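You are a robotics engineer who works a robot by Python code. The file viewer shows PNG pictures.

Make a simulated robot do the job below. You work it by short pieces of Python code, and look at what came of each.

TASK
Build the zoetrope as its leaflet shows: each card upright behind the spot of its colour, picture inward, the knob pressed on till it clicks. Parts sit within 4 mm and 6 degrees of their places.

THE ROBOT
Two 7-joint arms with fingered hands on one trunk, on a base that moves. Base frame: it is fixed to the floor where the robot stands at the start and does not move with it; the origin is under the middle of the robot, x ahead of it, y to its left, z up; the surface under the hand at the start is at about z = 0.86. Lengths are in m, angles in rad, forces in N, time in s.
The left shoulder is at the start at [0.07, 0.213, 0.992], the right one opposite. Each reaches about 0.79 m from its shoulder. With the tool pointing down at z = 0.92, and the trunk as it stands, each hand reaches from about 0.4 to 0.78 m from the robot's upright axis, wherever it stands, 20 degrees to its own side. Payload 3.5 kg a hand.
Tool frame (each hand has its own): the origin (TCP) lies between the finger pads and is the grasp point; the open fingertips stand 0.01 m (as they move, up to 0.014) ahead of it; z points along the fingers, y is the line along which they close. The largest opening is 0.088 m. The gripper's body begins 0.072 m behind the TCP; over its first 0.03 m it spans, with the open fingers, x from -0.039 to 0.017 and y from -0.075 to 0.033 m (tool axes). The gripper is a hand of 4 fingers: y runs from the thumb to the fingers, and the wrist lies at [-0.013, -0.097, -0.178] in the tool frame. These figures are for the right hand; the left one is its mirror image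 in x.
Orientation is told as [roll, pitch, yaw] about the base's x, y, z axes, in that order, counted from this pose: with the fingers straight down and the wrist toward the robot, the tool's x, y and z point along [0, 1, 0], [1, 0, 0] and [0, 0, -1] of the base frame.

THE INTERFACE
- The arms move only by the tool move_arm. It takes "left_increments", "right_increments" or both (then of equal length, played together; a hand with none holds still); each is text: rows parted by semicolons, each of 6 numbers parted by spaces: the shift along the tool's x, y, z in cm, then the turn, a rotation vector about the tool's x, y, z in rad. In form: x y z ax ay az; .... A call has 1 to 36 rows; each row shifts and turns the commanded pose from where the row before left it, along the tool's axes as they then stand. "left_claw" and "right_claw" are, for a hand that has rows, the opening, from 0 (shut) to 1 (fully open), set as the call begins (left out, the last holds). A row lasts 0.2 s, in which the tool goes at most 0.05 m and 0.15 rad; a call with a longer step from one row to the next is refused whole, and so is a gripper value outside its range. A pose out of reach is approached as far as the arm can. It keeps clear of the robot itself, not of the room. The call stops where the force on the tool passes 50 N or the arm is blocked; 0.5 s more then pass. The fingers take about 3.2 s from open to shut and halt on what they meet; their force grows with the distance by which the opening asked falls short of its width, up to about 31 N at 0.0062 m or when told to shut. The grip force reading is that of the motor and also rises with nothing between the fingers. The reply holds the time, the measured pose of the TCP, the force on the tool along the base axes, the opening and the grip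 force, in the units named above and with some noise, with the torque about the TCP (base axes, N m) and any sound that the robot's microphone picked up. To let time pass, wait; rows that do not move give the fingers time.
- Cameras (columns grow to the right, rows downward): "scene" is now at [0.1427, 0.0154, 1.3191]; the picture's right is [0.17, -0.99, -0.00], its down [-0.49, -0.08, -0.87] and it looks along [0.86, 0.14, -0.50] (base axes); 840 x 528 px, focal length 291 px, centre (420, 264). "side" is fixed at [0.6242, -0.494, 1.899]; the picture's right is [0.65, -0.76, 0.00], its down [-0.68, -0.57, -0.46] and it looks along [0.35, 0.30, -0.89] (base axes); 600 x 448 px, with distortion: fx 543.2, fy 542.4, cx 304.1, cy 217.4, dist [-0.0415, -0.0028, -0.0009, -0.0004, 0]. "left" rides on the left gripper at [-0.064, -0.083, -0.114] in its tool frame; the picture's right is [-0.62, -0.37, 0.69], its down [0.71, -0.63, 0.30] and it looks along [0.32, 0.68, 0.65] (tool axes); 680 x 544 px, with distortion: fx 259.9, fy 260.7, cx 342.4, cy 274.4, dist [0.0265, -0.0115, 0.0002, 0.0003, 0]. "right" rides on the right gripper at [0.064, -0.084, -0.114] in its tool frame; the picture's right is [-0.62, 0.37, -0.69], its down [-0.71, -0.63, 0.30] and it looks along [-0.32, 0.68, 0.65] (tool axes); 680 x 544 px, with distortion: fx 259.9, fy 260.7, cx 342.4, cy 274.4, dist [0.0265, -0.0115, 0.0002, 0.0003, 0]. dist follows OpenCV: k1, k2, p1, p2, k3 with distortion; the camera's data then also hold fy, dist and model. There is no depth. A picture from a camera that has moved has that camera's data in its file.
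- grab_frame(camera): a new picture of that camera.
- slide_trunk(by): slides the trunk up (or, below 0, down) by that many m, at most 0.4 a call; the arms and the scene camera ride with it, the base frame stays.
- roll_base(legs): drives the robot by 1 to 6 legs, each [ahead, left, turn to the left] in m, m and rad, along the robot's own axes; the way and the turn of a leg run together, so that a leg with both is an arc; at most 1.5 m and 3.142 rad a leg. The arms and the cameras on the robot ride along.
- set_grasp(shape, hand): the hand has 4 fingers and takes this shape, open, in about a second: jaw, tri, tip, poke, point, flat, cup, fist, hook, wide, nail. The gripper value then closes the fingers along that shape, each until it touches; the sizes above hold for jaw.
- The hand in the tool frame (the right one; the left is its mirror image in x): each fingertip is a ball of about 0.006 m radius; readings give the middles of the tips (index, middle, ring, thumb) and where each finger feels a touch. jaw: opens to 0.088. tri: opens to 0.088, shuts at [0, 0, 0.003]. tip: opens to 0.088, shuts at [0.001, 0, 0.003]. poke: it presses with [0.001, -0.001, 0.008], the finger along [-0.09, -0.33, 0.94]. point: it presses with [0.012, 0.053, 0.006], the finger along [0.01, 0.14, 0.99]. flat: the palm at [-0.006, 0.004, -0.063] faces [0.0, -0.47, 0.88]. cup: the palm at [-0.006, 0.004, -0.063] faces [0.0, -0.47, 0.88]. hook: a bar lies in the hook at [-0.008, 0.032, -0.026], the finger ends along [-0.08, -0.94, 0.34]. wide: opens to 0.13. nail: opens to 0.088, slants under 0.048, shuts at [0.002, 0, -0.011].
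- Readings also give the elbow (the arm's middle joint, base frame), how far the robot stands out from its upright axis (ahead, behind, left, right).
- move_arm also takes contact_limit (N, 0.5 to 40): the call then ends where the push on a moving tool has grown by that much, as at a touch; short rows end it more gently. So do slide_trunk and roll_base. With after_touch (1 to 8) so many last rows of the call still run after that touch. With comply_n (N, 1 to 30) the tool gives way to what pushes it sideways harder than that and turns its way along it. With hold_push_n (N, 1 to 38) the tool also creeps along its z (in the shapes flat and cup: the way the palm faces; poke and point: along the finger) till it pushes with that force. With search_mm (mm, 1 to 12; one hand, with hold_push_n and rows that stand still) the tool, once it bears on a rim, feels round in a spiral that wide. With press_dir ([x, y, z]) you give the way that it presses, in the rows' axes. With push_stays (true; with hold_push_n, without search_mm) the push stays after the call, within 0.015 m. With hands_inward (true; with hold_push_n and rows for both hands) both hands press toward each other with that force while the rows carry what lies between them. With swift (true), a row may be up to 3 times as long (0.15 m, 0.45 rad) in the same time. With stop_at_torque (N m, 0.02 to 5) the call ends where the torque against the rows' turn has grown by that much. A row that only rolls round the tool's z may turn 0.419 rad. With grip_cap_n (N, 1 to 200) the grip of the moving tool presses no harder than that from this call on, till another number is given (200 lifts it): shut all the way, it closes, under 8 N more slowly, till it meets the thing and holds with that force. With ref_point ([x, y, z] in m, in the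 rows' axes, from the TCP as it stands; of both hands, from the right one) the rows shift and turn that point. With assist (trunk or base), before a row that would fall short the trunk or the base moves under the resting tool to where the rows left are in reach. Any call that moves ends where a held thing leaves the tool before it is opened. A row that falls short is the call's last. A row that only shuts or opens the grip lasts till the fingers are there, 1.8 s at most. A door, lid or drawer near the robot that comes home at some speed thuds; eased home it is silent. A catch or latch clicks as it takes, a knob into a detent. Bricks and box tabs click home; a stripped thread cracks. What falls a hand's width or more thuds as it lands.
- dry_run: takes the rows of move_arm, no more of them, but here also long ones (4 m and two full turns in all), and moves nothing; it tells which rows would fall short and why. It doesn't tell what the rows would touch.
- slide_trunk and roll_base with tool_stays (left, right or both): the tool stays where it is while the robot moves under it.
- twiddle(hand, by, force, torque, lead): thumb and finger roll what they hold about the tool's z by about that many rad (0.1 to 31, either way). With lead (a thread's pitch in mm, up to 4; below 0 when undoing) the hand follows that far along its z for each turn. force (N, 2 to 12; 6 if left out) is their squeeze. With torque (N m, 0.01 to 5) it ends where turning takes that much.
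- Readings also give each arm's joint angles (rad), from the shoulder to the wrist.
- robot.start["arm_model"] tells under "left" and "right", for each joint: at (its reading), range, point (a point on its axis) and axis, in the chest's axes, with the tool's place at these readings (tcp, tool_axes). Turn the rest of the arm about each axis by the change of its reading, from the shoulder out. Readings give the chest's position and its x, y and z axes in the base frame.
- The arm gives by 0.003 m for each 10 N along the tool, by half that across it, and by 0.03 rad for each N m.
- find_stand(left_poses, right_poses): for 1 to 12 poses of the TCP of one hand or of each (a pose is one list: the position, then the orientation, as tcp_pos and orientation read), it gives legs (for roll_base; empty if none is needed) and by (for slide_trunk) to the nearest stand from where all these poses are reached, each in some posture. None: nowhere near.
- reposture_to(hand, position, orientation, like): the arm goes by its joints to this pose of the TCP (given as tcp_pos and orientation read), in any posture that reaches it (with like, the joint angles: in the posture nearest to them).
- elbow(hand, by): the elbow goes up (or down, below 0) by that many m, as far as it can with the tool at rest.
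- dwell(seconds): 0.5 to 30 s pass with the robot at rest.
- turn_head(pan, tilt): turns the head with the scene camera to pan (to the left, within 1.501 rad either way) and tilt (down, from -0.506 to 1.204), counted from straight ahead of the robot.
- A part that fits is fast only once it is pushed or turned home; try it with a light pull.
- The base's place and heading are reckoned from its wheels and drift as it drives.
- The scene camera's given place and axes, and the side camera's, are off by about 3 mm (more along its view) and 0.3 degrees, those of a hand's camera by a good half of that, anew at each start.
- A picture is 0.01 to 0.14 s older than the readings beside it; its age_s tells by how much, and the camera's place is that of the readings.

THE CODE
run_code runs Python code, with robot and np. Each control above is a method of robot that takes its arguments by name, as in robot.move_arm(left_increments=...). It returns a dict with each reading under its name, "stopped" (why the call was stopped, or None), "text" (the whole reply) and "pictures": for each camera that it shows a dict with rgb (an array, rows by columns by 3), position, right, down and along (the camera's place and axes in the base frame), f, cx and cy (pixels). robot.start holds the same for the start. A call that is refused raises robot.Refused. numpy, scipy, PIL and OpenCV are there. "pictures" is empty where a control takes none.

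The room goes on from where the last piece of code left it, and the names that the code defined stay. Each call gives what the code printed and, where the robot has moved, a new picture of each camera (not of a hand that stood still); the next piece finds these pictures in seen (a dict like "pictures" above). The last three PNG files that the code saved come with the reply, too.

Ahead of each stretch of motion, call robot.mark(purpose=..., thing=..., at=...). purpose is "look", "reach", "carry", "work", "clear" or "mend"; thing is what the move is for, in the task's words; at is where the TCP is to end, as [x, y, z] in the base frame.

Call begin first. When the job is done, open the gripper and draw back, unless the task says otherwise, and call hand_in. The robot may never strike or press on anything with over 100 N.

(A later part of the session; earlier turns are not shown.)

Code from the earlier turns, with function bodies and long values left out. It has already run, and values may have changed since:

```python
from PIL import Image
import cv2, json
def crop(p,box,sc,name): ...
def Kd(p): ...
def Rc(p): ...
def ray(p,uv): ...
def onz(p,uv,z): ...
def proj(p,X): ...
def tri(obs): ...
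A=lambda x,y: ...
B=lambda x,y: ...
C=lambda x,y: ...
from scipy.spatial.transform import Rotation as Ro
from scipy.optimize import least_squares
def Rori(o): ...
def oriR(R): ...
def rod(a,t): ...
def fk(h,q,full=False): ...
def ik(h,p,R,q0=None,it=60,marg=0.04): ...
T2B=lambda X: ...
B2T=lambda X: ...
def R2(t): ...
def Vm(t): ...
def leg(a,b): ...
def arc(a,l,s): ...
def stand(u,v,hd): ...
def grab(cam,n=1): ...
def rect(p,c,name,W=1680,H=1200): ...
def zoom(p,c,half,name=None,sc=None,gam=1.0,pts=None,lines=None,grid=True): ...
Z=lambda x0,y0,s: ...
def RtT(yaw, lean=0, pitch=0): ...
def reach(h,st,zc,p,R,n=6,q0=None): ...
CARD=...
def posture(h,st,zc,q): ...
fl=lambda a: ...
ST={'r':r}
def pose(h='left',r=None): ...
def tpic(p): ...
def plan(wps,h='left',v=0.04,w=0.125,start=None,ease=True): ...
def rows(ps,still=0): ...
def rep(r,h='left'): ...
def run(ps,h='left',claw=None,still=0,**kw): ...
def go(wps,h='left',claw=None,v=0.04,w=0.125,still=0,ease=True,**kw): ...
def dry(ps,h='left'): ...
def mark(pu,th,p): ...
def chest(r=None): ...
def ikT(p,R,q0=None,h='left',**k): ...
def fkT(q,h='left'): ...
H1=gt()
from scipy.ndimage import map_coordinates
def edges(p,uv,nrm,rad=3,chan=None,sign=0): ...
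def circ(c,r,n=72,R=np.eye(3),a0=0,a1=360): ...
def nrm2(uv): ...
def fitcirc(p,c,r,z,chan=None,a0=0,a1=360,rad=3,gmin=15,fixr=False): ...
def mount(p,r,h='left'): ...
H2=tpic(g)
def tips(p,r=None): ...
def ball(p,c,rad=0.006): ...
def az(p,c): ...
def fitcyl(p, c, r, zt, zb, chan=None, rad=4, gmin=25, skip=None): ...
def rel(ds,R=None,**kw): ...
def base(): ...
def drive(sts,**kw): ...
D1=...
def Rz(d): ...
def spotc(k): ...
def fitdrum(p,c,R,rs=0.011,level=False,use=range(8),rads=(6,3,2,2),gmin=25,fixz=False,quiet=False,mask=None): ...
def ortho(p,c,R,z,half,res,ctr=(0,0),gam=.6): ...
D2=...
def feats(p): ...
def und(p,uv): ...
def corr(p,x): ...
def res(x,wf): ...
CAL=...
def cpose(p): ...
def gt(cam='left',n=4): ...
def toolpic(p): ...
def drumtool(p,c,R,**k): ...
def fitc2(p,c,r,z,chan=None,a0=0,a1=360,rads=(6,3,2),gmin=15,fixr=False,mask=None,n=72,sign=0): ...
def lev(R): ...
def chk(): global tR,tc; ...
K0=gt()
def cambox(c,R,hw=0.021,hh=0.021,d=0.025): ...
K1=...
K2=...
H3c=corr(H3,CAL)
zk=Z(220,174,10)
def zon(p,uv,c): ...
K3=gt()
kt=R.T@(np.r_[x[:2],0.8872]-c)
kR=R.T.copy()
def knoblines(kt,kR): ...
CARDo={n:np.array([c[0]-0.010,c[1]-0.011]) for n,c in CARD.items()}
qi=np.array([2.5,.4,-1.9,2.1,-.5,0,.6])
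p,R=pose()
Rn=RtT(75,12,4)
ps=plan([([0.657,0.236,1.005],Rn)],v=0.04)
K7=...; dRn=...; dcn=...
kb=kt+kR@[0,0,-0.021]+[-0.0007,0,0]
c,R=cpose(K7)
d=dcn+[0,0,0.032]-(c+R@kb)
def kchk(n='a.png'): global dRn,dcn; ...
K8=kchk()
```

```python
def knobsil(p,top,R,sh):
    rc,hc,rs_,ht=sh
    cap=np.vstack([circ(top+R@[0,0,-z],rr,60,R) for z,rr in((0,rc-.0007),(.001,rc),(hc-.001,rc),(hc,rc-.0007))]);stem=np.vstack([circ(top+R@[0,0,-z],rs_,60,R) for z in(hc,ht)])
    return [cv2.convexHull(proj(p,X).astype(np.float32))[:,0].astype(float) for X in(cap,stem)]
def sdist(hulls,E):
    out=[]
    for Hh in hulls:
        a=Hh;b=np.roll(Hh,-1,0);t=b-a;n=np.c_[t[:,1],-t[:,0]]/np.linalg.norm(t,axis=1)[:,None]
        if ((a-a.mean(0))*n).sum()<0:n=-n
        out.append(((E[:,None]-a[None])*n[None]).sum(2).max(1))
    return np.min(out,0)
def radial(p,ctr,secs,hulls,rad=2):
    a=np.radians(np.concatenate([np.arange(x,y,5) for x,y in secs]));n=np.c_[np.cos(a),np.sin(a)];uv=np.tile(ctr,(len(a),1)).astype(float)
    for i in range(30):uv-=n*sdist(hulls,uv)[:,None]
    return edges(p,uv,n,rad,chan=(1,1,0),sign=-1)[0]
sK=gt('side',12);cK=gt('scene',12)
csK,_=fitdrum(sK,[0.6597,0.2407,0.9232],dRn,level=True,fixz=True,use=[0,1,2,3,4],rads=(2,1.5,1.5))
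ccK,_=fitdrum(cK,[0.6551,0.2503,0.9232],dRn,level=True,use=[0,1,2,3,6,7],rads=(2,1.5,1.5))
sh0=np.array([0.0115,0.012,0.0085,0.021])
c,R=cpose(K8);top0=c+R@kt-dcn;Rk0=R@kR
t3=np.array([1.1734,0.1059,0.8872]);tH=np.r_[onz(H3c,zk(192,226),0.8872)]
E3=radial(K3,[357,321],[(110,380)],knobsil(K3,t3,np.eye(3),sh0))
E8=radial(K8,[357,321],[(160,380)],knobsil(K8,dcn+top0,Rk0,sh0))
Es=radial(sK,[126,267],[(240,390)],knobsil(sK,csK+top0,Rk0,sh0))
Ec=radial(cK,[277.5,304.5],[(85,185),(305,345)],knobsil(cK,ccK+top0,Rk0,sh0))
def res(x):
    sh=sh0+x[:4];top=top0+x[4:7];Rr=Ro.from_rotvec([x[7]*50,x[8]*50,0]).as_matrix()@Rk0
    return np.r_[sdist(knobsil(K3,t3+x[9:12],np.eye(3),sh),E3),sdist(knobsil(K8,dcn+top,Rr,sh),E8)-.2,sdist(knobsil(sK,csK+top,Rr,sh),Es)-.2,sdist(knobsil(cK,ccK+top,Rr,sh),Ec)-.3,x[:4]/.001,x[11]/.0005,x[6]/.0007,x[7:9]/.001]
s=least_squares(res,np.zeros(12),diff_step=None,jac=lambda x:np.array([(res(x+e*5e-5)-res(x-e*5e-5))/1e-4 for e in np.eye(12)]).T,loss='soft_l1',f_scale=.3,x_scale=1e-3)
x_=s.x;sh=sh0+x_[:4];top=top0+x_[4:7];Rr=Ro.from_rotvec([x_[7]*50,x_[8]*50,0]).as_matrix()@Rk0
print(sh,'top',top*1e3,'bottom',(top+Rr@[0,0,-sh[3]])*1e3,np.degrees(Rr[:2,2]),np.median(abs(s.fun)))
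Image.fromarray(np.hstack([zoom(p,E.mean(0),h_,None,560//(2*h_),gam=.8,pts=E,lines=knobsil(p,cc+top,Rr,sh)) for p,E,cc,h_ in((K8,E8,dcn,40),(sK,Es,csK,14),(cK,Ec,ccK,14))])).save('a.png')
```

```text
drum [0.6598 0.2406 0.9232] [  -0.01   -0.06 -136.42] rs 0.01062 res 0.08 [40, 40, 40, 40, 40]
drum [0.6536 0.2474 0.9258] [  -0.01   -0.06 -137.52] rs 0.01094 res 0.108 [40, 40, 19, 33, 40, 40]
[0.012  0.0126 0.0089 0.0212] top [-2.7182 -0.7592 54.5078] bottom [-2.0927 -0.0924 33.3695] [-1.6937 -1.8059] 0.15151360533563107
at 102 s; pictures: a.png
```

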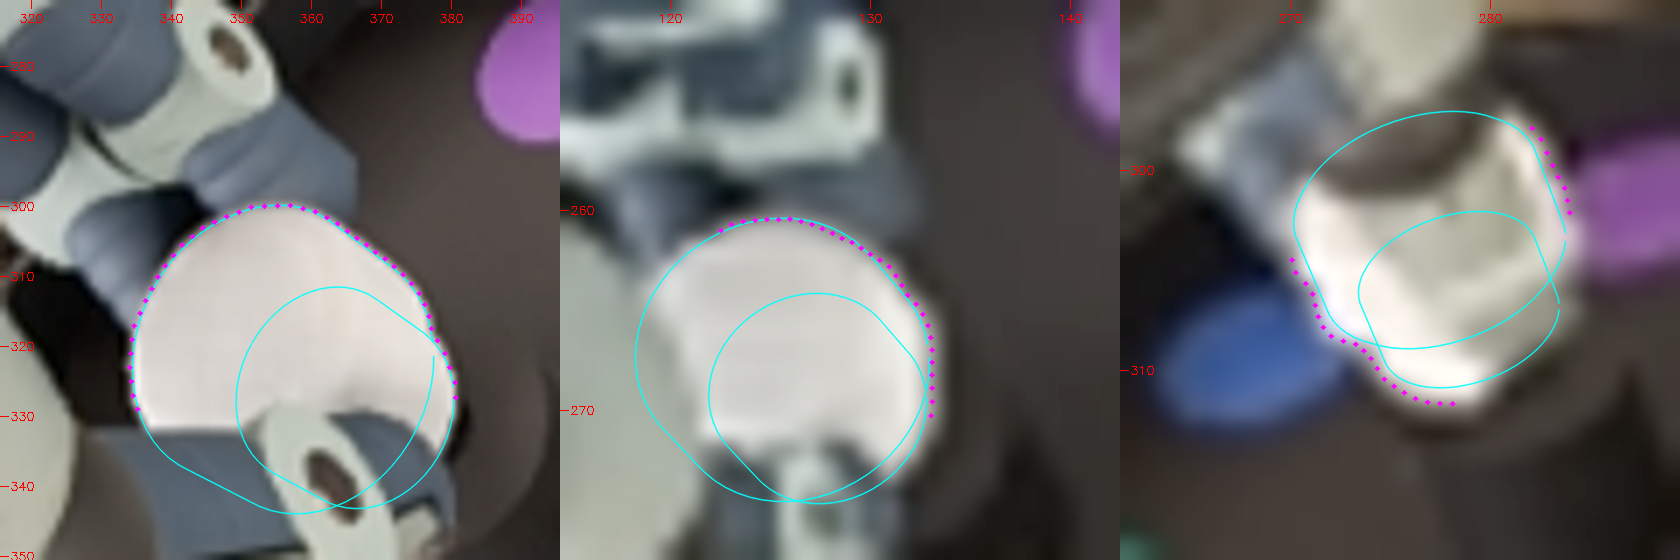

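```python
c,R=cpose(K8);kt=R.T@(dcn+top-c);kR=R.T@Rr;kb=kt+kR@[0,0,-sh[3]]
p,R=pose();dRr=Ro.from_rotvec(np.radians([-1.3,1.3,0])).as_matrix();hb=R@kb
d0=np.array([0.0020,0.0002,-0.001])+hb-dRr@hb;print(d0)
r=rel([d0,[0,0,-0.001]]+[[0,0,-0.001]]*9,R=dRr@R,contact_limit=3)
K9=kchk()
```

```text
[ 0.0024  0.0006 -0.001 ]
t 104.8 stop stopped in row 11 (left hand): the force on the tool changed by as much as was asked; the commanded pose now lies on the row's line, as far along as the tool got p [0.6508 0.2395 0.968 ] ori [-11.17  -2.64  75.92] F [ 0.6 -2.3 -1.4] gap 0.013 gf 15.1 q [2.726, 0.447, -2.089, 2.262, -0.686, 0.14, 0.332] zc 1.0813
   > left_touch: [[-0.0054, 0.0079, 0.0034], [0.0052, 0.009, 0.0045], -, [-0.0003, -0.0133, 0.0025]]
   > left joints allow a turn about the tool's z of: [0.698, -2.094]
   > heard: snap
   > stopped in row 11 (left hand): the force on the tool changed by as much as was asked; the commanded pose now lies on the row's line, as far along as the tool got
   err mm [ 2.  -0.7  4.6] deg [ 0.06 -0.1   0.05]
drum [0.6498 0.24   0.9237] [   0.1    -0.19 -137.7 ] rs 0.01053 res 0.061 [40, 40, 40, 40, 40, 0, 0, 40]
knob bottom - drum [ 0.12    0.5013 24.6984]
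drum [0.6598 0.2407 0.923 ] [   0.1    -0.19 -136.47] rs 0.01062 res 0.072 [40, 40, 40, 40, 40]
drum [0.6549 0.2504 0.923 ] [   0.1    -0.19 -137.49] rs 0.01086 res 0.132 [40, 40, 19, 34, 40, 40]
at 105 s; pictures: scene, left, side, a.png
```

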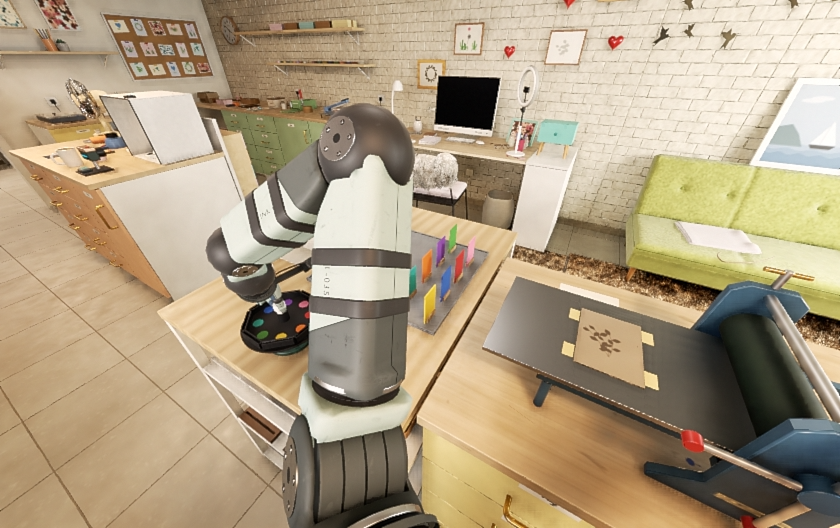

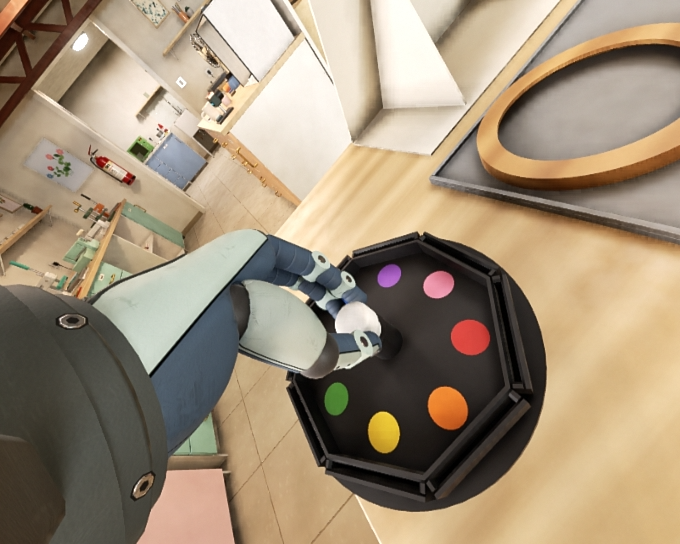

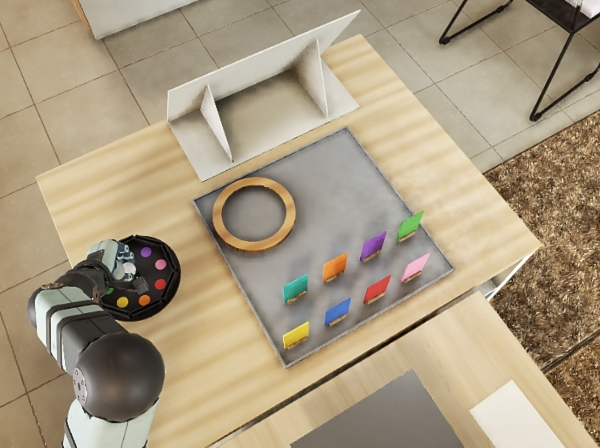

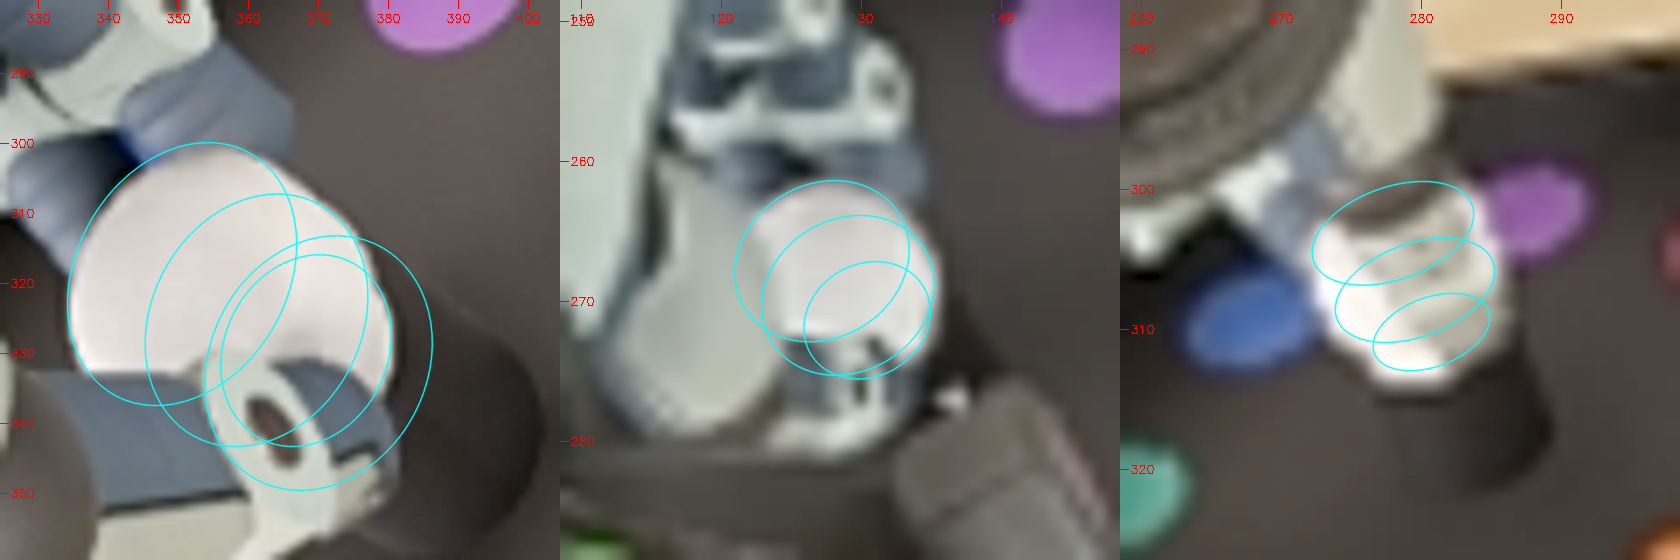

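```python
mark('work','knob',pose()[0])
r=rel([[0,-0.0003,-0.001],[0,0,-0.001],[0,0,-0.001]],contact_limit=12,still=3)
Ka=gt();dca,_=fitdrum(Ka,dcn,dRn);c,R=cpose(Ka);print((c+R@kb-dca)*1e3)
if r['stopped'] is None:
    r=rel([[0,0,0.0015],[0,0,0.0015],[0,0,0.0007]],still=3)
    K10=kchk()
```

```text
t 106.1 stop None p [0.6513 0.2395 0.9677] ori [-11.23  -2.81  75.75] F [ 0.1 -2.1  4.5] gap 0.0135 gf 14.9 q [2.67, 0.48, -2.107, 2.258, -0.756, 0.154, 0.346] zc 1.0815
   > left_mean force: [-0.24, -2.38, 3.53]
   > left_touch: [[-0.0054, 0.0086, 0.0025], [0.0062, 0.009, 0.0041], -, [-0.0001, -0.0129, 0.0036]]
   > right_mean force: [0.17, 0.06, -0.05]
   > left joints allow a turn about the tool's z of: [0.698, -2.094]
   err mm [0.4 0.2 2.7] deg [ 0.15 -0.1  -0.17]
drum [0.6491 0.2421 0.9239] [   0.05   -0.09 -137.8 ] rs 0.01054 res 0.065 [40, 40, 40, 40, 40, 0, 0, 40]
[ 0.7738  0.3683 24.4216]
t 107.4 stop None p [0.6513 0.2395 0.9683] ori [-11.17  -2.64  75.86] F [-0.4 -2.1 -3.4] gap 0.0127 gf 14.8 q [2.67, 0.475, -2.107, 2.258, -0.754, 0.147, 0.347] zc 1.0814
   > left_mean force: [-1.31, -1.74, -2.34]
   > left_touch: [[-0.0062, 0.0078, 0.0029], [0.0065, 0.0084, 0.0037], -, [0.0005, -0.0139, 0.0026]]
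   > right_mean force: [0.17, 0.12, -0.1]
   > left joints allow a turn about the tool's z of: [0.698, -2.094]
   err mm [ 0.   0.  -3.1] deg [-0.15  0.1   0.12]
drum [0.6494 0.241  0.9233] [   0.02   -0.07 -137.7 ] rs 0.01053 res 0.066 [40, 40, 40, 40, 40, 0, 0, 40]
knob bottom - drum [ 0.6965  0.3421 25.0323]
drum [0.6598 0.2408 0.923 ] [   0.02   -0.07 -136.44] rs 0.01063 res 0.068 [40, 40, 40, 40, 40]
drum [0.655  0.2502 0.923 ] [   0.02   -0.07 -137.59] rs 0.01095 res 0.117 [40, 40, 34, 40, 40, 40]
at 107 s; pictures: scene, side, a.png
```

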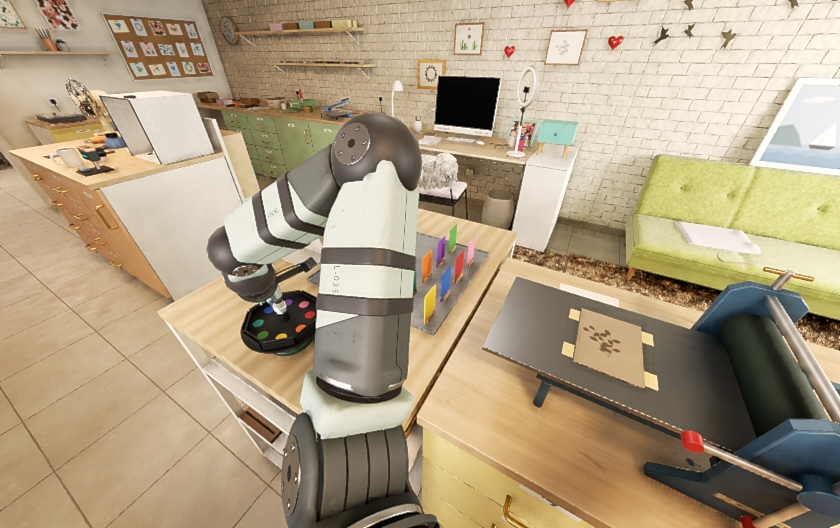

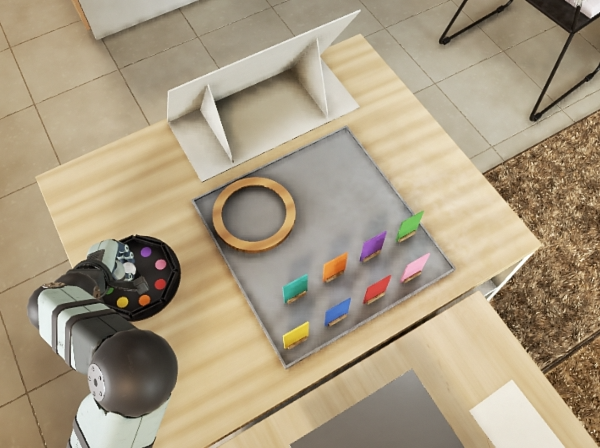

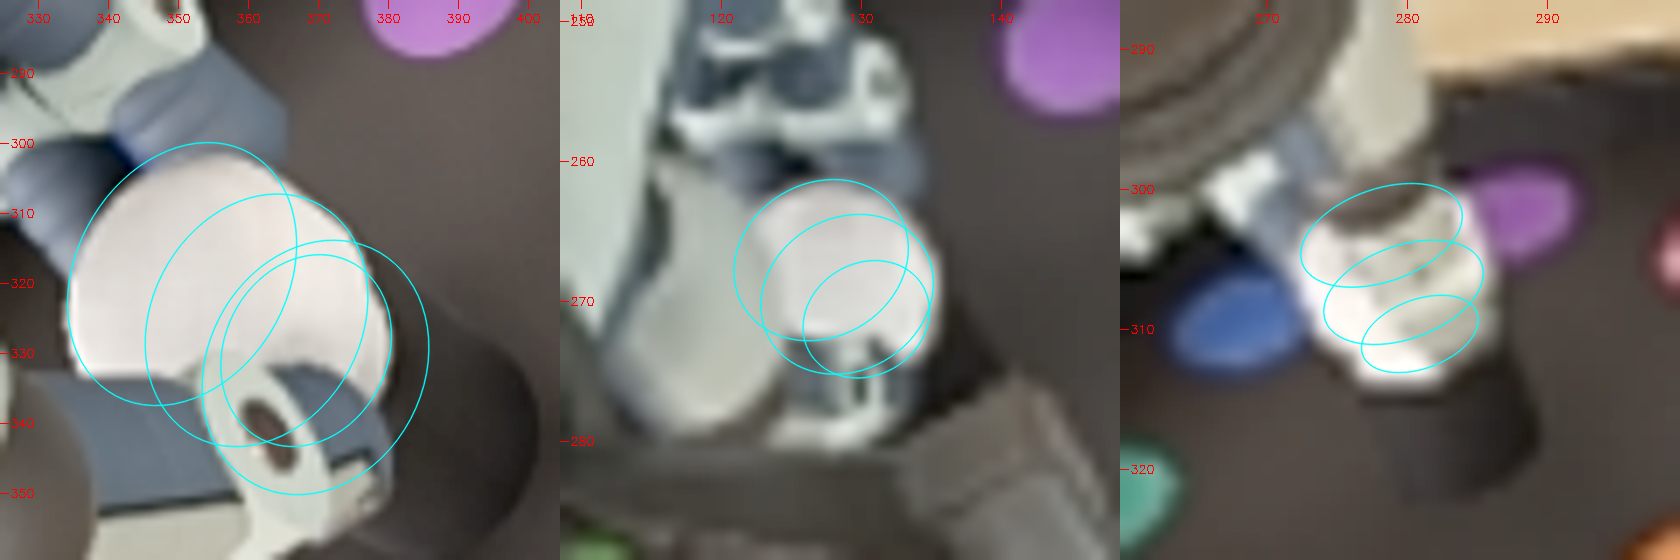

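```python
r=rel([[-0.0005,-0.0007,0.0008]],still=4)
Ka=gt();dca,_=fitdrum(Ka,dcn,dRn);c,R=cpose(Ka);print((c+R@kb-dca)*1e3)
```

```text
t 108.5 stop None p [0.6502 0.2395 0.9665] ori [-11.17  -2.64  75.86] F [ 0.9  0.  -3.4] gap 0.0126 gf 15.0 q [2.669, 0.471, -2.108, 2.265, -0.754, 0.148, 0.346] zc 1.0816
   > left_mean force: [0.46, -0.28, -3.44]
   > left_touch: [[-0.006, 0.0088, 0.0025], [0.0058, 0.0097, 0.0045], -, [0.0013, -0.013, 0.0028]]
   > right_mean force: [0.18, 0.36, 0.11]
   > left joints allow a turn about the tool's z of: [0.698, -2.094]
   err mm [-0.6  0.7 -2.6] deg [0. 0. 0.]
drum [0.6499 0.2413 0.9232] [   0.03   -0.15 -137.73] rs 0.01053 res 0.059 [40, 40, 40, 40, 40, 0, 0, 40]
[ 0.4578 -0.1796 25.1899]
at 109 s; pictures: scene, side
```

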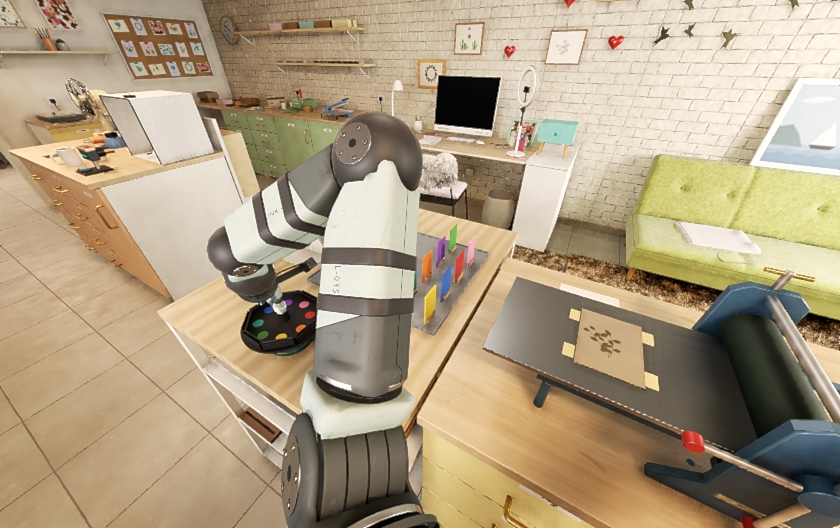

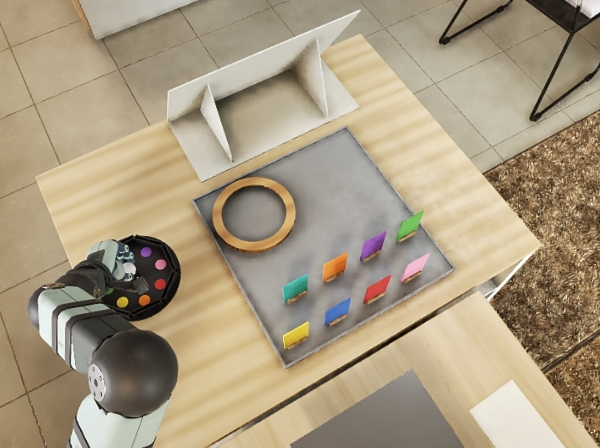

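```python
mark('clear','knob',[0.66,0.23,1.02])
r=rel([[0,0,-0.0015]],claw=0.034/0.088,still=3)
mark('reach','yellow card',[0.863,-0.016,0.945])
p,R=pose()
ps=plan([(p+[0.002,-0.002,0.04],R),([0.76,0.11,1.035],RtT(83,5,2)),([0.863,-0.016,0.995],RtT(89))]);d=dry(ps+[(ps[-1][0]-[0,0,.06],RtT(89))])
if 'every row' in d['text']:
    r=run(ps,claw=0.026/0.088 if False else None,still=1)
    Y1=gt()
D2c=corr(D2,CAL);views=[]
for p,c0,R0_ in((corr(D1,CAL),[1.1225,0.2683,0.8715],Rz(-65.8)),(D2c,[1.1208,0.2682,0.8712],Rz(-65.8)),(K7,dcn,dRn),(K0,[0.6544,0.2411,0.9238],Rz(-137.56))):
    views.append((p,*fitdrum(p,c0,R0_,quiet=True)))
ims=[]
for vi,k in((0,6),(0,7),(0,5),(1,6),(1,7),(2,1),(2,0),(2,2)):
    p,c,R=views[vi];Rk_=R@Rz(45*k+90);print(vi,k,Rk_.T@(p['position']-c))
    im=ortho(p,c,Rk_,0.0133,(0.036,0.008),0.0001,(0,-0.0746),gam=.5);im=np.clip((im.astype(float)-30)*2,0,255).astype(np.uint8);im[80,::4]=[255,0,0];im[::4,360]=[255,0,0];im[::4,100]=[255,0,0];im[::4,620]=[255,0,0];ims.append(im[:160,:720])
Image.fromarray(np.hstack([np.vstack(ims[:4]),np.vstack(ims[4:])])).save('a.png')
```

```text
t 109.8 stop None p [0.6498 0.2399 0.9666] ori [-11.23  -2.69  75.92] F [-0.3 -0.  -0.4] gap 0.0321 gf 0.1 q [2.67, 0.473, -2.11, 2.264, -0.756, 0.148, 0.342] zc 1.0823
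   > left_mean force: [0.78, -0.12, -0.29]
   > right_mean force: [0.01, 0.14, 0.16]
   > left joints allow a turn about the tool's z of: [0.698, -2.094]
   err mm [-0.5  0.4  1.6] deg [ 0.04 -0.07  0.05]
13 rows: every row is in reach
left fingertips at the last pose, as now bent (base frame): [[0.819, -0.29, 0.932], [0.806, -0.285, 0.933], [0.783, -0.306, 0.986], [0.796, -0.332, 0.933]]
t 112.8 stop None p [ 0.8607 -0.0176  0.9954] ori [ 0.    0.17 88.75] F [0.5 0.1 0. ] gap 0.0332 gf 0.1 q [2.091, -0.22, -1.511, 1.857, -0.73, -0.719, 1.679] zc 1.082
   > left joints allow a turn about the tool's z of: [3.316, -2.793]
   err mm [-2.3 -1.6  0.4] deg [-0.17  0.   -0.25]
0 6 [ 0.0122 -0.119   0.2742]
0 7 [-0.0755 -0.0928  0.2742]
0 5 [ 0.0928 -0.0755  0.2742]
1 6 [ 0.0712 -0.0777  0.163 ]
1 7 [-0.0046 -0.1053  0.163 ]
2 1 [ 0.0283 -0.1028  0.1987]
2 0 [ 0.0927 -0.0527  0.1987]
2 2 [-0.0527 -0.0927  0.1987]
at 113 s; pictures: scene, left, side, a.png
```

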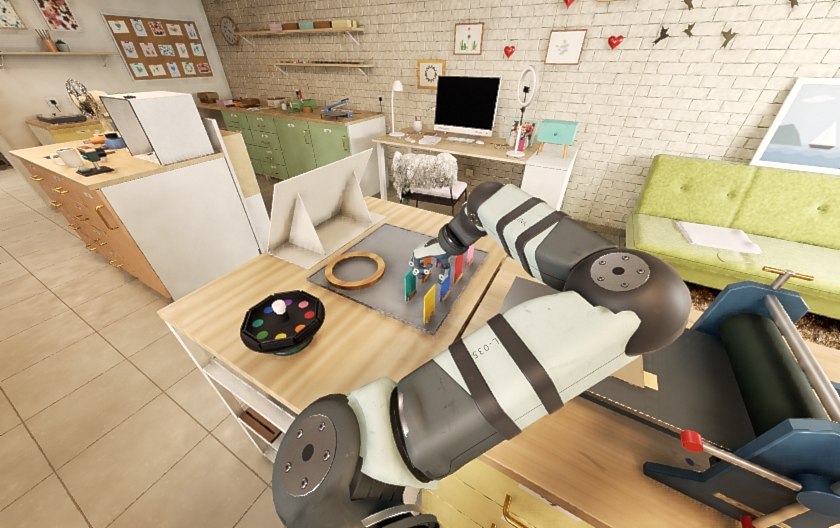

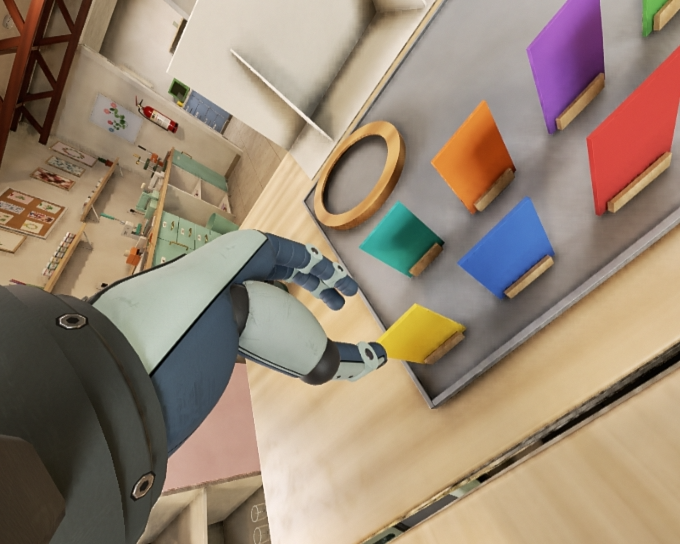

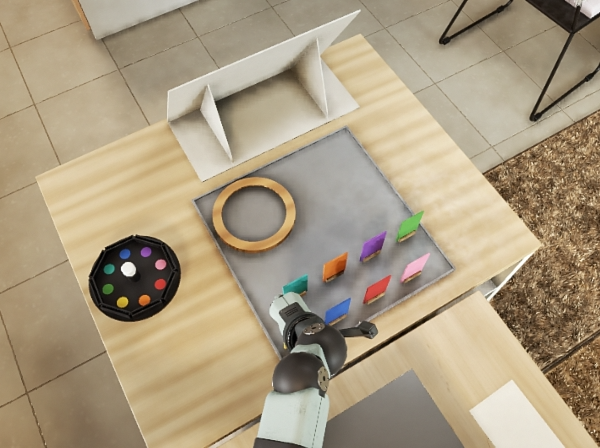

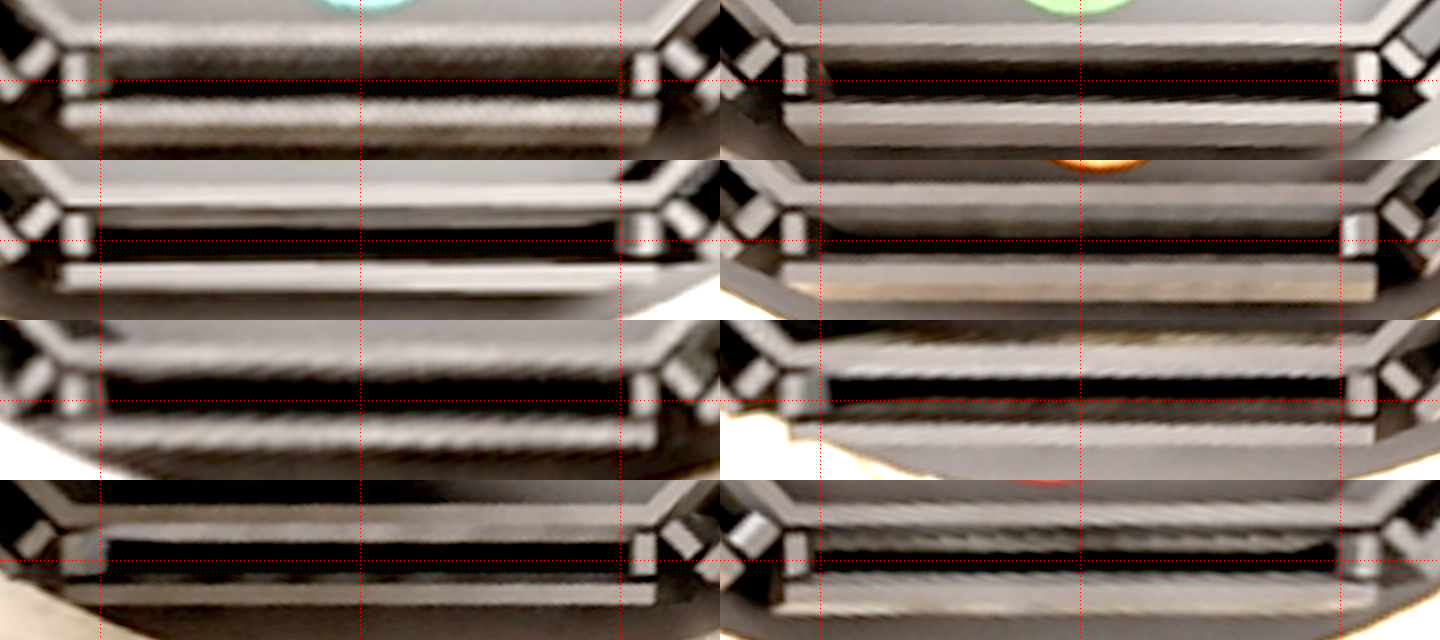

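```python
print('elbow',B2T(r['left_elbow']))
AP=0.0740
def boxc(dim): return np.array([[a*dim[0]/2,b*dim[1]/2,z*dim[2]] for a in(-1,1) for b in(-1,1) for z in(0,1)])
HUE=dict(yellow=50,orange=26,red=2,pink=338,purple=282,blue=221,teal=168,green=105)
def hsv(c):
    h=cv2.cvtColor(np.clip(c,0,255).astype(np.float32)[None]/255,cv2.COLOR_RGB2HSV)[0];return h
def cardpts(p,name,c,R,dim,rad,zmin=-1,zmax=1,step=1.5,mask=None,hw=14):
    Cn=boxc(dim);uv=proj(p,Cn@R.T+c);idx=cv2.convexHull(uv.astype(np.float32),returnPoints=False)[:,0]
    im=p['rgb'].astype(float);sm=lambda X:np.stack([map_coordinates(im[...,j],[X[:,1],X[:,0]],order=1,mode='nearest') for j in range(3)],1)
    L=[];E=[];N=[];U=boxc([1,1,1])
    for i,j in zip(idx,np.roll(idx,-1)):
        ln=np.linalg.norm(uv[i]-uv[j])
        if ln<8:continue
        t=np.linspace(2.5/ln,1-2.5/ln,max(3,int(ln/step)));l=U[i]+t[:,None]*(U[j]-U[i]);q=proj(p,(l*dim)@R.T+c);n=nrm2(q)
        if ((q-uv.mean(0))*n).sum()<0:n=-n
        # colour-gated coarse search, then subpixel edge
        ss=np.arange(-rad,rad+.01,.5);X=(q[:,None]+n[:,None]*ss[None,:,None]).reshape(-1,2);nn=np.repeat(n,len(ss),0)
        def isc(cc):
            h=hsv(cc);dh=abs((h[:,0]-HUE[name]+180)%360-180);return (dh<(8 if name in('yellow','orange') else hw))&(h[:,1]>dict(pink=.15,yellow=.5,orange=.55,red=.5).get(name,.3))&(h[:,2]>.12)
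        a,b_=sm(X-1.5*nn),sm(X+1.5*nn);g=(np.linalg.norm(a-b_,axis=1)*isc(a)*~isc(b_)).reshape(len(q),-1)
        q2=q+n*ss[g.argmax(1)][:,None];e,gm=edges(p,q2,n,1.5)
        ok=(g.max(1)>25)&(l[:,2]*dim[2]>=zmin)&(l[:,2]*dim[2]<=zmax)&(e[:,0]>3)&(e[:,1]>3)&(e[:,0]<im.shape[1]-4)&(e[:,1]<im.shape[0]-4)
        if mask is not None:ok&=mask(e)
        L.append(l[ok]);E.append(e[ok]);N.append(n[ok])
    return np.vstack(L),np.vstack(E),np.vstack(N)
def fitcard(ps,name,c,R,dim,free=(1,1,1,1,1,1,0,0,0),rads=(8,4,2,2),prior=None,quiet=False,**k):
    if isinstance(ps,dict):ps=[ps]
    c=np.array(c,float);dim=np.array(dim,float);fr=np.array(free,bool);scl=np.r_[[1e-3]*3,[1e-2]*3,[1e-3]*3];x=np.zeros(fr.sum())
    def un(y):
        x=np.zeros(9);x[fr]=y;x*=scl;return c+R@x[:3],R@Ro.from_rotvec(x[3:6]).as_matrix(),dim+x[6:]
    for rad in rads:
        ob=[cardpts(p,name,*un(x),rad,**k) for p in ps]
        def res(y):
            cc,RR,dd=un(y);o=[((proj(p,(L*dd)@RR.T+cc)-E)*N).sum(1) for p,(L,E,N) in zip(ps,ob) if len(L)]
            fs=0.3 if rad<=2 else 1.5;e=np.concatenate(o)/fs;e=np.sign(e)*np.sqrt(np.log1p(e*e))*.5
            return np.r_[e,y*0.02,prior(cc,RR) if prior else []]
        s=least_squares(res,x,jac='3-point');x=s.x
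    cc,RR,dd=un(x)
    if not quiet:print(name,cc,np.degrees(Ro.from_matrix(RR).as_euler('xyz')).round(2),dd*1e3,'n',[len(o[0]) for o in ob],'res',(np.median(abs(s.fun))*.6).round(3))
    return cc,RR,dd,ob
def boxlines(p,c,R,dim):
    uv=proj(p,boxc(dim)@R.T+c);return [uv[[i,j]] for i,j in((0,1),(2,3),(4,5),(6,7),(0,2),(1,3),(4,6),(5,7),(0,4),(1,5),(2,6),(3,7))]
DIM=np.array([0.052,0.003,0.088]);H1c,H2c=corr(H1,CAL),corr(H2,CAL)
al=(1,)*9
o1=fitcard([H1c,H2c,H3c],'teal',[0.916,0.063,0.866],np.eye(3),DIM,al,zmin=0.013)
o2=fitcard([H1c,H2c],'blue',[0.961,-0.017,0.866],np.eye(3),DIM,al,zmin=0.013)
o3=fitcard([K1,K2,K3],'green',[1.176,0.058,0.866],np.eye(3),DIM,al,zmin=0.013)
o4=fitcard([K1,K2,K3],'purple',[1.088,0.06,0.866],np.eye(3),DIM,al,zmin=0.013)
zoom(H2c,(460,195),(95,70),'a.png',6,lines=boxlines(H2c,*o1[:3]),pts=o1[3][1][1][::3])
zoom(K2,(420,280),(60,80),'b.png',6,lines=boxlines(K2,*o3[:3]),pts=o3[3][1][1][::3])
```

```text
elbow [ 0.6482 -0.3051  1.2253]
teal [0.9167 0.0639 0.8656] [-0.01  0.11 -0.7 ] [58.5654  0.5322 86.2136] n [99, 133, 325] res 0.118
blue [ 0.9494 -0.0094  0.8632] [ 0.65  0.89 -1.55] [45.2589  7.8816 92.7987] n [105, 153] res 0.082
green [1.173  0.0601 0.8662] [-0.14  0.3  -0.75] [48.6621  3.3174 87.5129] n [93, 165, 207] res 0.129
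purple [1.0943 0.0597 0.8573] [-1.31  0.27 -0.64] [35.5976  2.8424 95.9555] n [55, 127, 173] res 0.095
a.png x0,y0,sc 365 125 6
b.png x0,y0,sc 360 200 6
at 113 s; pictures: a.png, b.png
```

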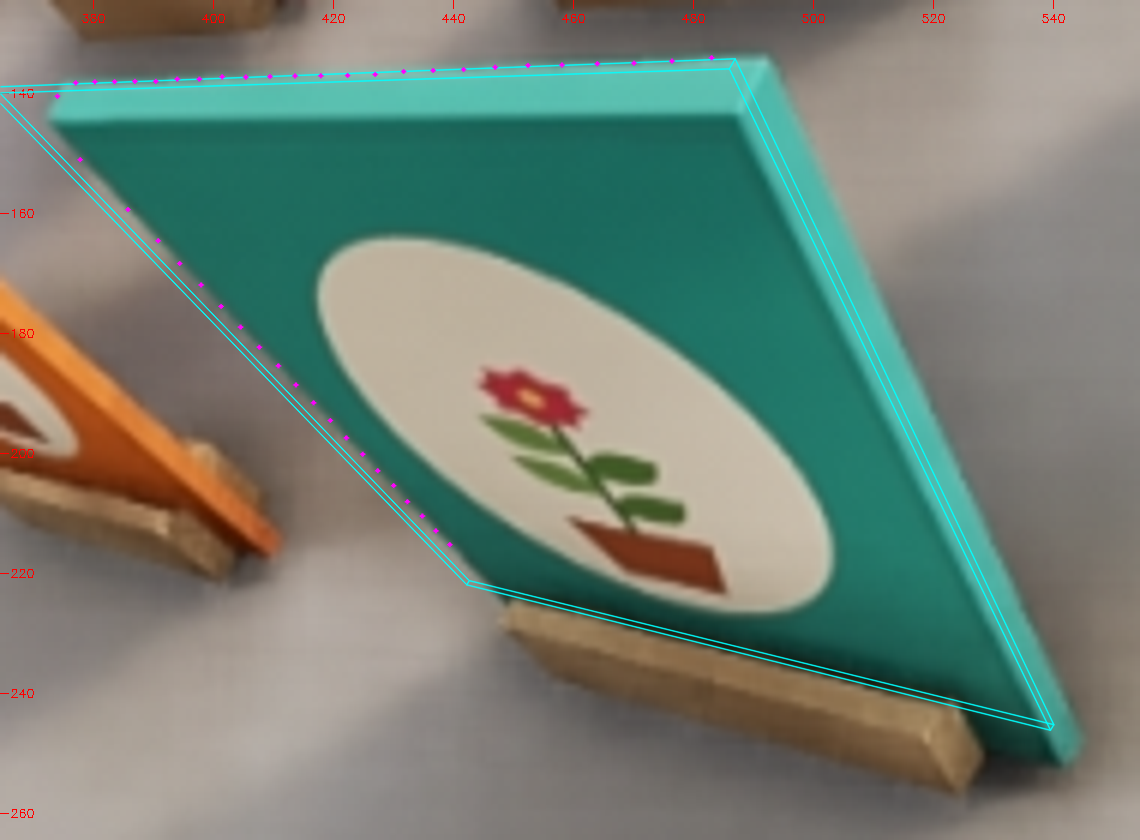

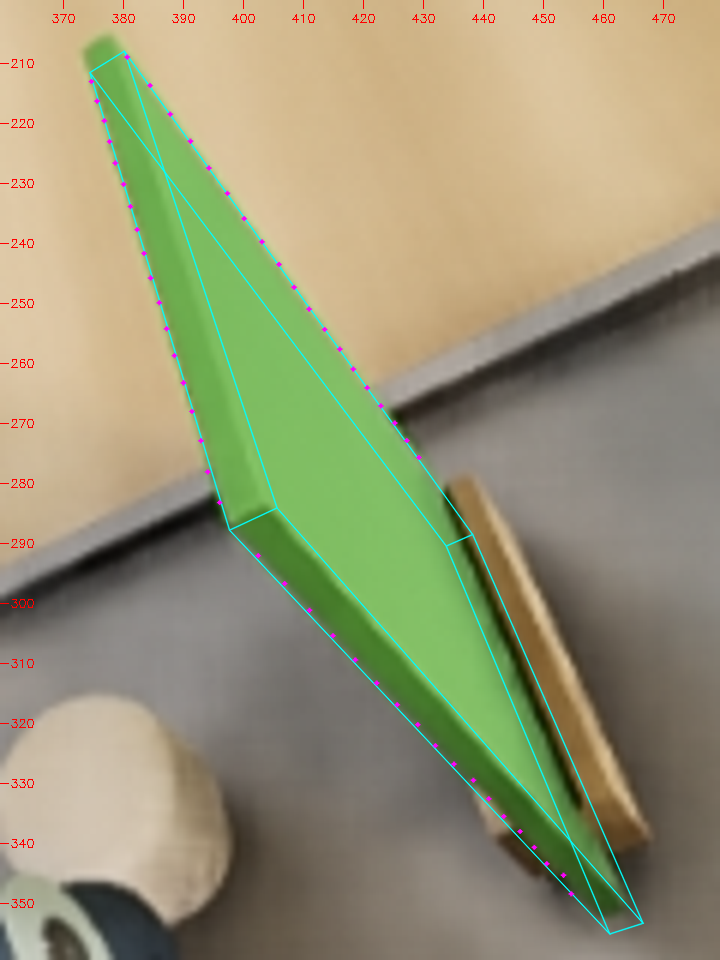

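```python
z2=Z(365,125,6);z1=Z(300,140,4);z3=Z(360,200,6)
obs=[(H2c,0,(1,-1,1),z2(66,84)),(H2c,0,(1,1,1),z2(47,121)),(H2c,0,(-1,-1,1),z2(768,56)),(H2c,0,(-1,1,1),z2(739,113)),(H2c,0,(-1,-1,0),z2(1086,741)),(H2c,0,(-1,1,0),z2(1068,768)),
(H1c,0,(1,1,1),z1(632,481)),(H1c,0,(1,-1,1),z1(641,468)),(H1c,0,(-1,-1,1),z1(938,566)),(H1c,0,(-1,1,1),z1(929,587)),(H1c,0,(-1,-1,0),z1(1032,692)),(H1c,0,(-1,1,0),z1(1025,704)),
(K2,1,(1,1,1),z3(82,48)),(K2,1,(1,-1,1),z3(113,32)),(K2,1,(-1,1,1),z3(231,528)),(K2,1,(-1,-1,1),z3(272,505))]
def res(x):
    d=x[:3]/1e3;o=[]
    for p,i,s_,uv in obs:
        y=x[3+6*i:9+6*i];c=np.array([[0.916,0.063,0.866],[1.174,0.06,0.866]][i])+y[:3]/1e3
        o+=list(proj(p,c+Ro.from_rotvec(y[3:]/100).as_matrix()@(d*s_*[.5,.5,1]))[0]-uv)
    return np.r_[o,(x[5]-x[11])*.5,x[7]*3,x[13]*3,x[12]*.5]
s=least_squares(res,np.r_[52,3,88,np.zeros(12)],jac='3-point');print(s.x,s.fun.round(1))
for n in ('yellow','blue','orange','teal'):
    o=fitcard(Y1,n,[*(CARDo[n]+[-0.003,0.005]),0.866],Rz(-1.2),[0.052,0.003,0.088],(1,1,1,1,0,1,0,0,0),zmin=0.016,rads=(12,8,4,2,2))
    if n=='yellow':zoom(Y1,(420,335),50,'a.png',9,lines=boxlines(Y1,*o[:3]),pts=o[3][0][1][::3])
```

```text
[52.4681  2.9758 90.9136 -3.111   1.1097 -5.9621 -0.4458  0.0503 -1.1393  3.1373  0.904  -5.04   -0.0068 -0.0209 -1.171 ] [-0.4  0.1 -0.4  0.1 -0.5  0.3 -0.9  0.2 -0.7 -0.1 -0.8  0.5  0.6 -0.2  0.3 -0.4  1.7  0.1  1.5 -1.   1.2 -0.4  1.1 -0.3  0.2  0.4 -0.  -0.1 -0.1
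 -0.4  0.   0.2 -0.5  0.2 -0.1 -0. ]
yellow [ 0.8593 -0.0124  0.8643] [ 0.14 -0.   -0.62] [52.  3. 88.] n [88] res 0.086
a.png x0,y0,sc 370 285 9
blue [ 0.9489 -0.0144  0.8647] [-0.31  0.   -0.74] [52.  3. 88.] n [126] res 0.047
orange [0.9942 0.0654 0.8648] [-0.33  0.   -0.66] [52.  3. 88.] n [131] res 0.036
teal [0.9049 0.0682 0.8644] [ 0.63 -0.   -0.42] [52.  3. 88.] n [105] res 0.042
at 113 s; pictures: a.png
```

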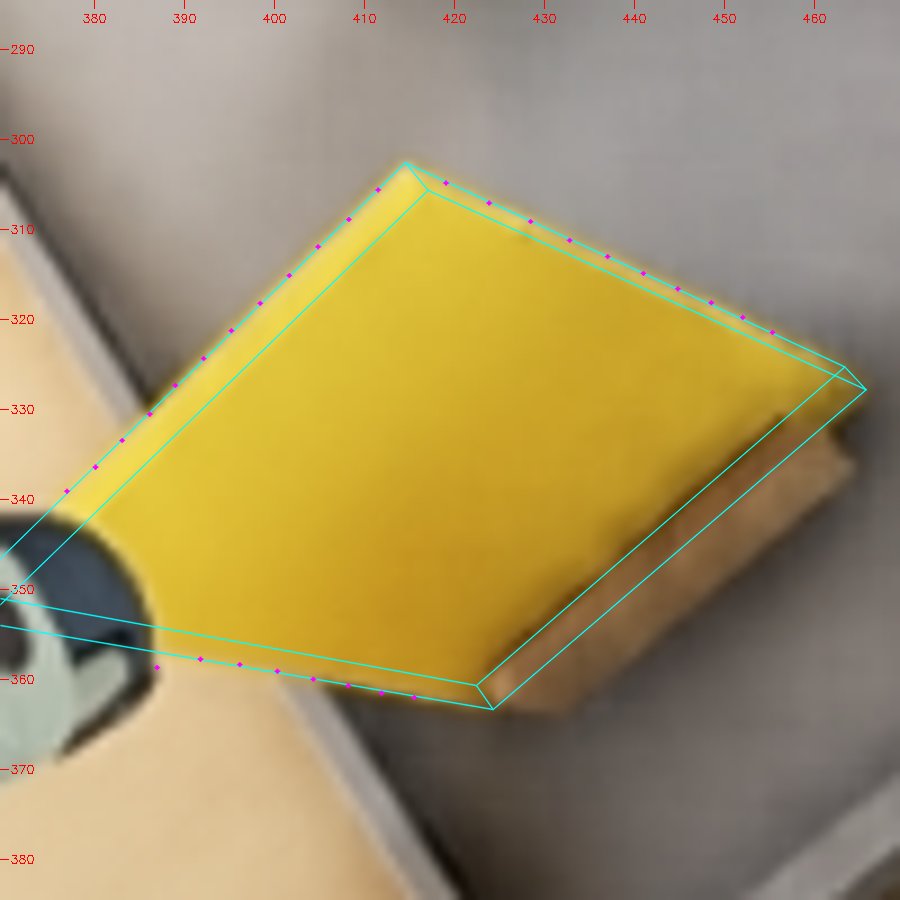

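```python
DIM=np.array([0.052,0.003,0.088]);CP={}
def seecard(P,n,c0=None,quiet=False):
    c0=CP[n][0] if c0 is None and n in CP else c0
    o=fitcard(P,n,c0,Rz(ST.get('cy',-0.65)),DIM,(1,1,1,1,0,1,0,0,0),zmin=0.016,rads=(10,6,4,2,2),prior=lambda c,R:[(c[2]-0.8646)/0.001*.3,R[1,2]/0.01*.3],quiet=quiet);CP[n]=o[:2];return o
def pm(P): return (cpose(P)[0]+pose()[0])/2
def gripcard(P,n,lean=0,depth=0.016,xoff=0.0):
    c,R=CP[n];g=c+R@[xoff,0,DIM[2]-depth];yaw=90+np.degrees(np.arctan2(R[1,0],R[0,0]));Rn=RtT(yaw,lean)
    return g-Rn@[0,-0.0005,0.003],Rn
for n in CARD:
    if n in('yellow','blue','orange','teal','red','purple'): seecard(Y1,n,[*(CARDo[n]+[-0.006,0.008]),0.8646])
g,Rn=gripcard(Y1,'yellow');d=g-cpose(Y1)[0];print(d)
r=rel([d*[.7,.7,.25],d*[.3,.3,.35],d*[0,0,.28],d*[0,0,.12]],R=Rn,claw=0.02/0.088)
Y2=gt();o=seecard(Y2,'yellow');g,Rn=gripcard(Y2,'yellow');d=g-cpose(Y2)[0];print(d)
zoom(Y2,(385,330),70,'a.png',7,lines=boxlines(Y2,*o[:3]),pts=o[3][0][1][::3])
```

```text
teal [0.9049 0.0681 0.8643] [ 0.47 -0.   -0.42] [52.  3. 88.] n [106] res 0.035
orange [0.9942 0.0654 0.8648] [-0.32 -0.   -0.66] [52.  3. 88.] n [131] res 0.035
purple [1.0843 0.0649 0.8643] [-0.28 -0.   -0.68] [52.  3. 88.] n [94] res 0.037
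yellow [ 0.8593 -0.0124  0.8644] [ 0.14 -0.   -0.64] [52.  3. 88.] n [88] res 0.08
blue [ 0.9489 -0.0144  0.8647] [-0.3  -0.   -0.74] [52.  3. 88.] n [127] res 0.041
red [ 1.0389 -0.0152  0.8642] [-0.22 -0.   -0.7 ] [52.  3. 88.] n [148] res 0.058
[-0.0015  0.0038 -0.057 ]
t 114.1 stop None p [ 0.86   -0.0144  0.94  ] ori [ 0.06  0.17 89.27] F [-0.1  0.2 -0.5] gap 0.018 gf 0.0 q [1.988, -0.199, -1.442, 1.906, -0.707, -0.586, 1.737] zc 1.082
   > left joints allow a turn about the tool's z of: [3.491, -2.793]
   err mm [ 0.9 -0.6  1.6] deg [-0.17  0.06 -0.1 ]
yellow [ 0.8577 -0.0138  0.864 ] [ 0.01 -0.   -0.44] [52.  3. 88.] n [97] res 0.086
[-0.0006  0.0005 -0.0005]
a.png x0,y0,sc 315 260 7
at 114 s; pictures: scene, left, side, a.png
```

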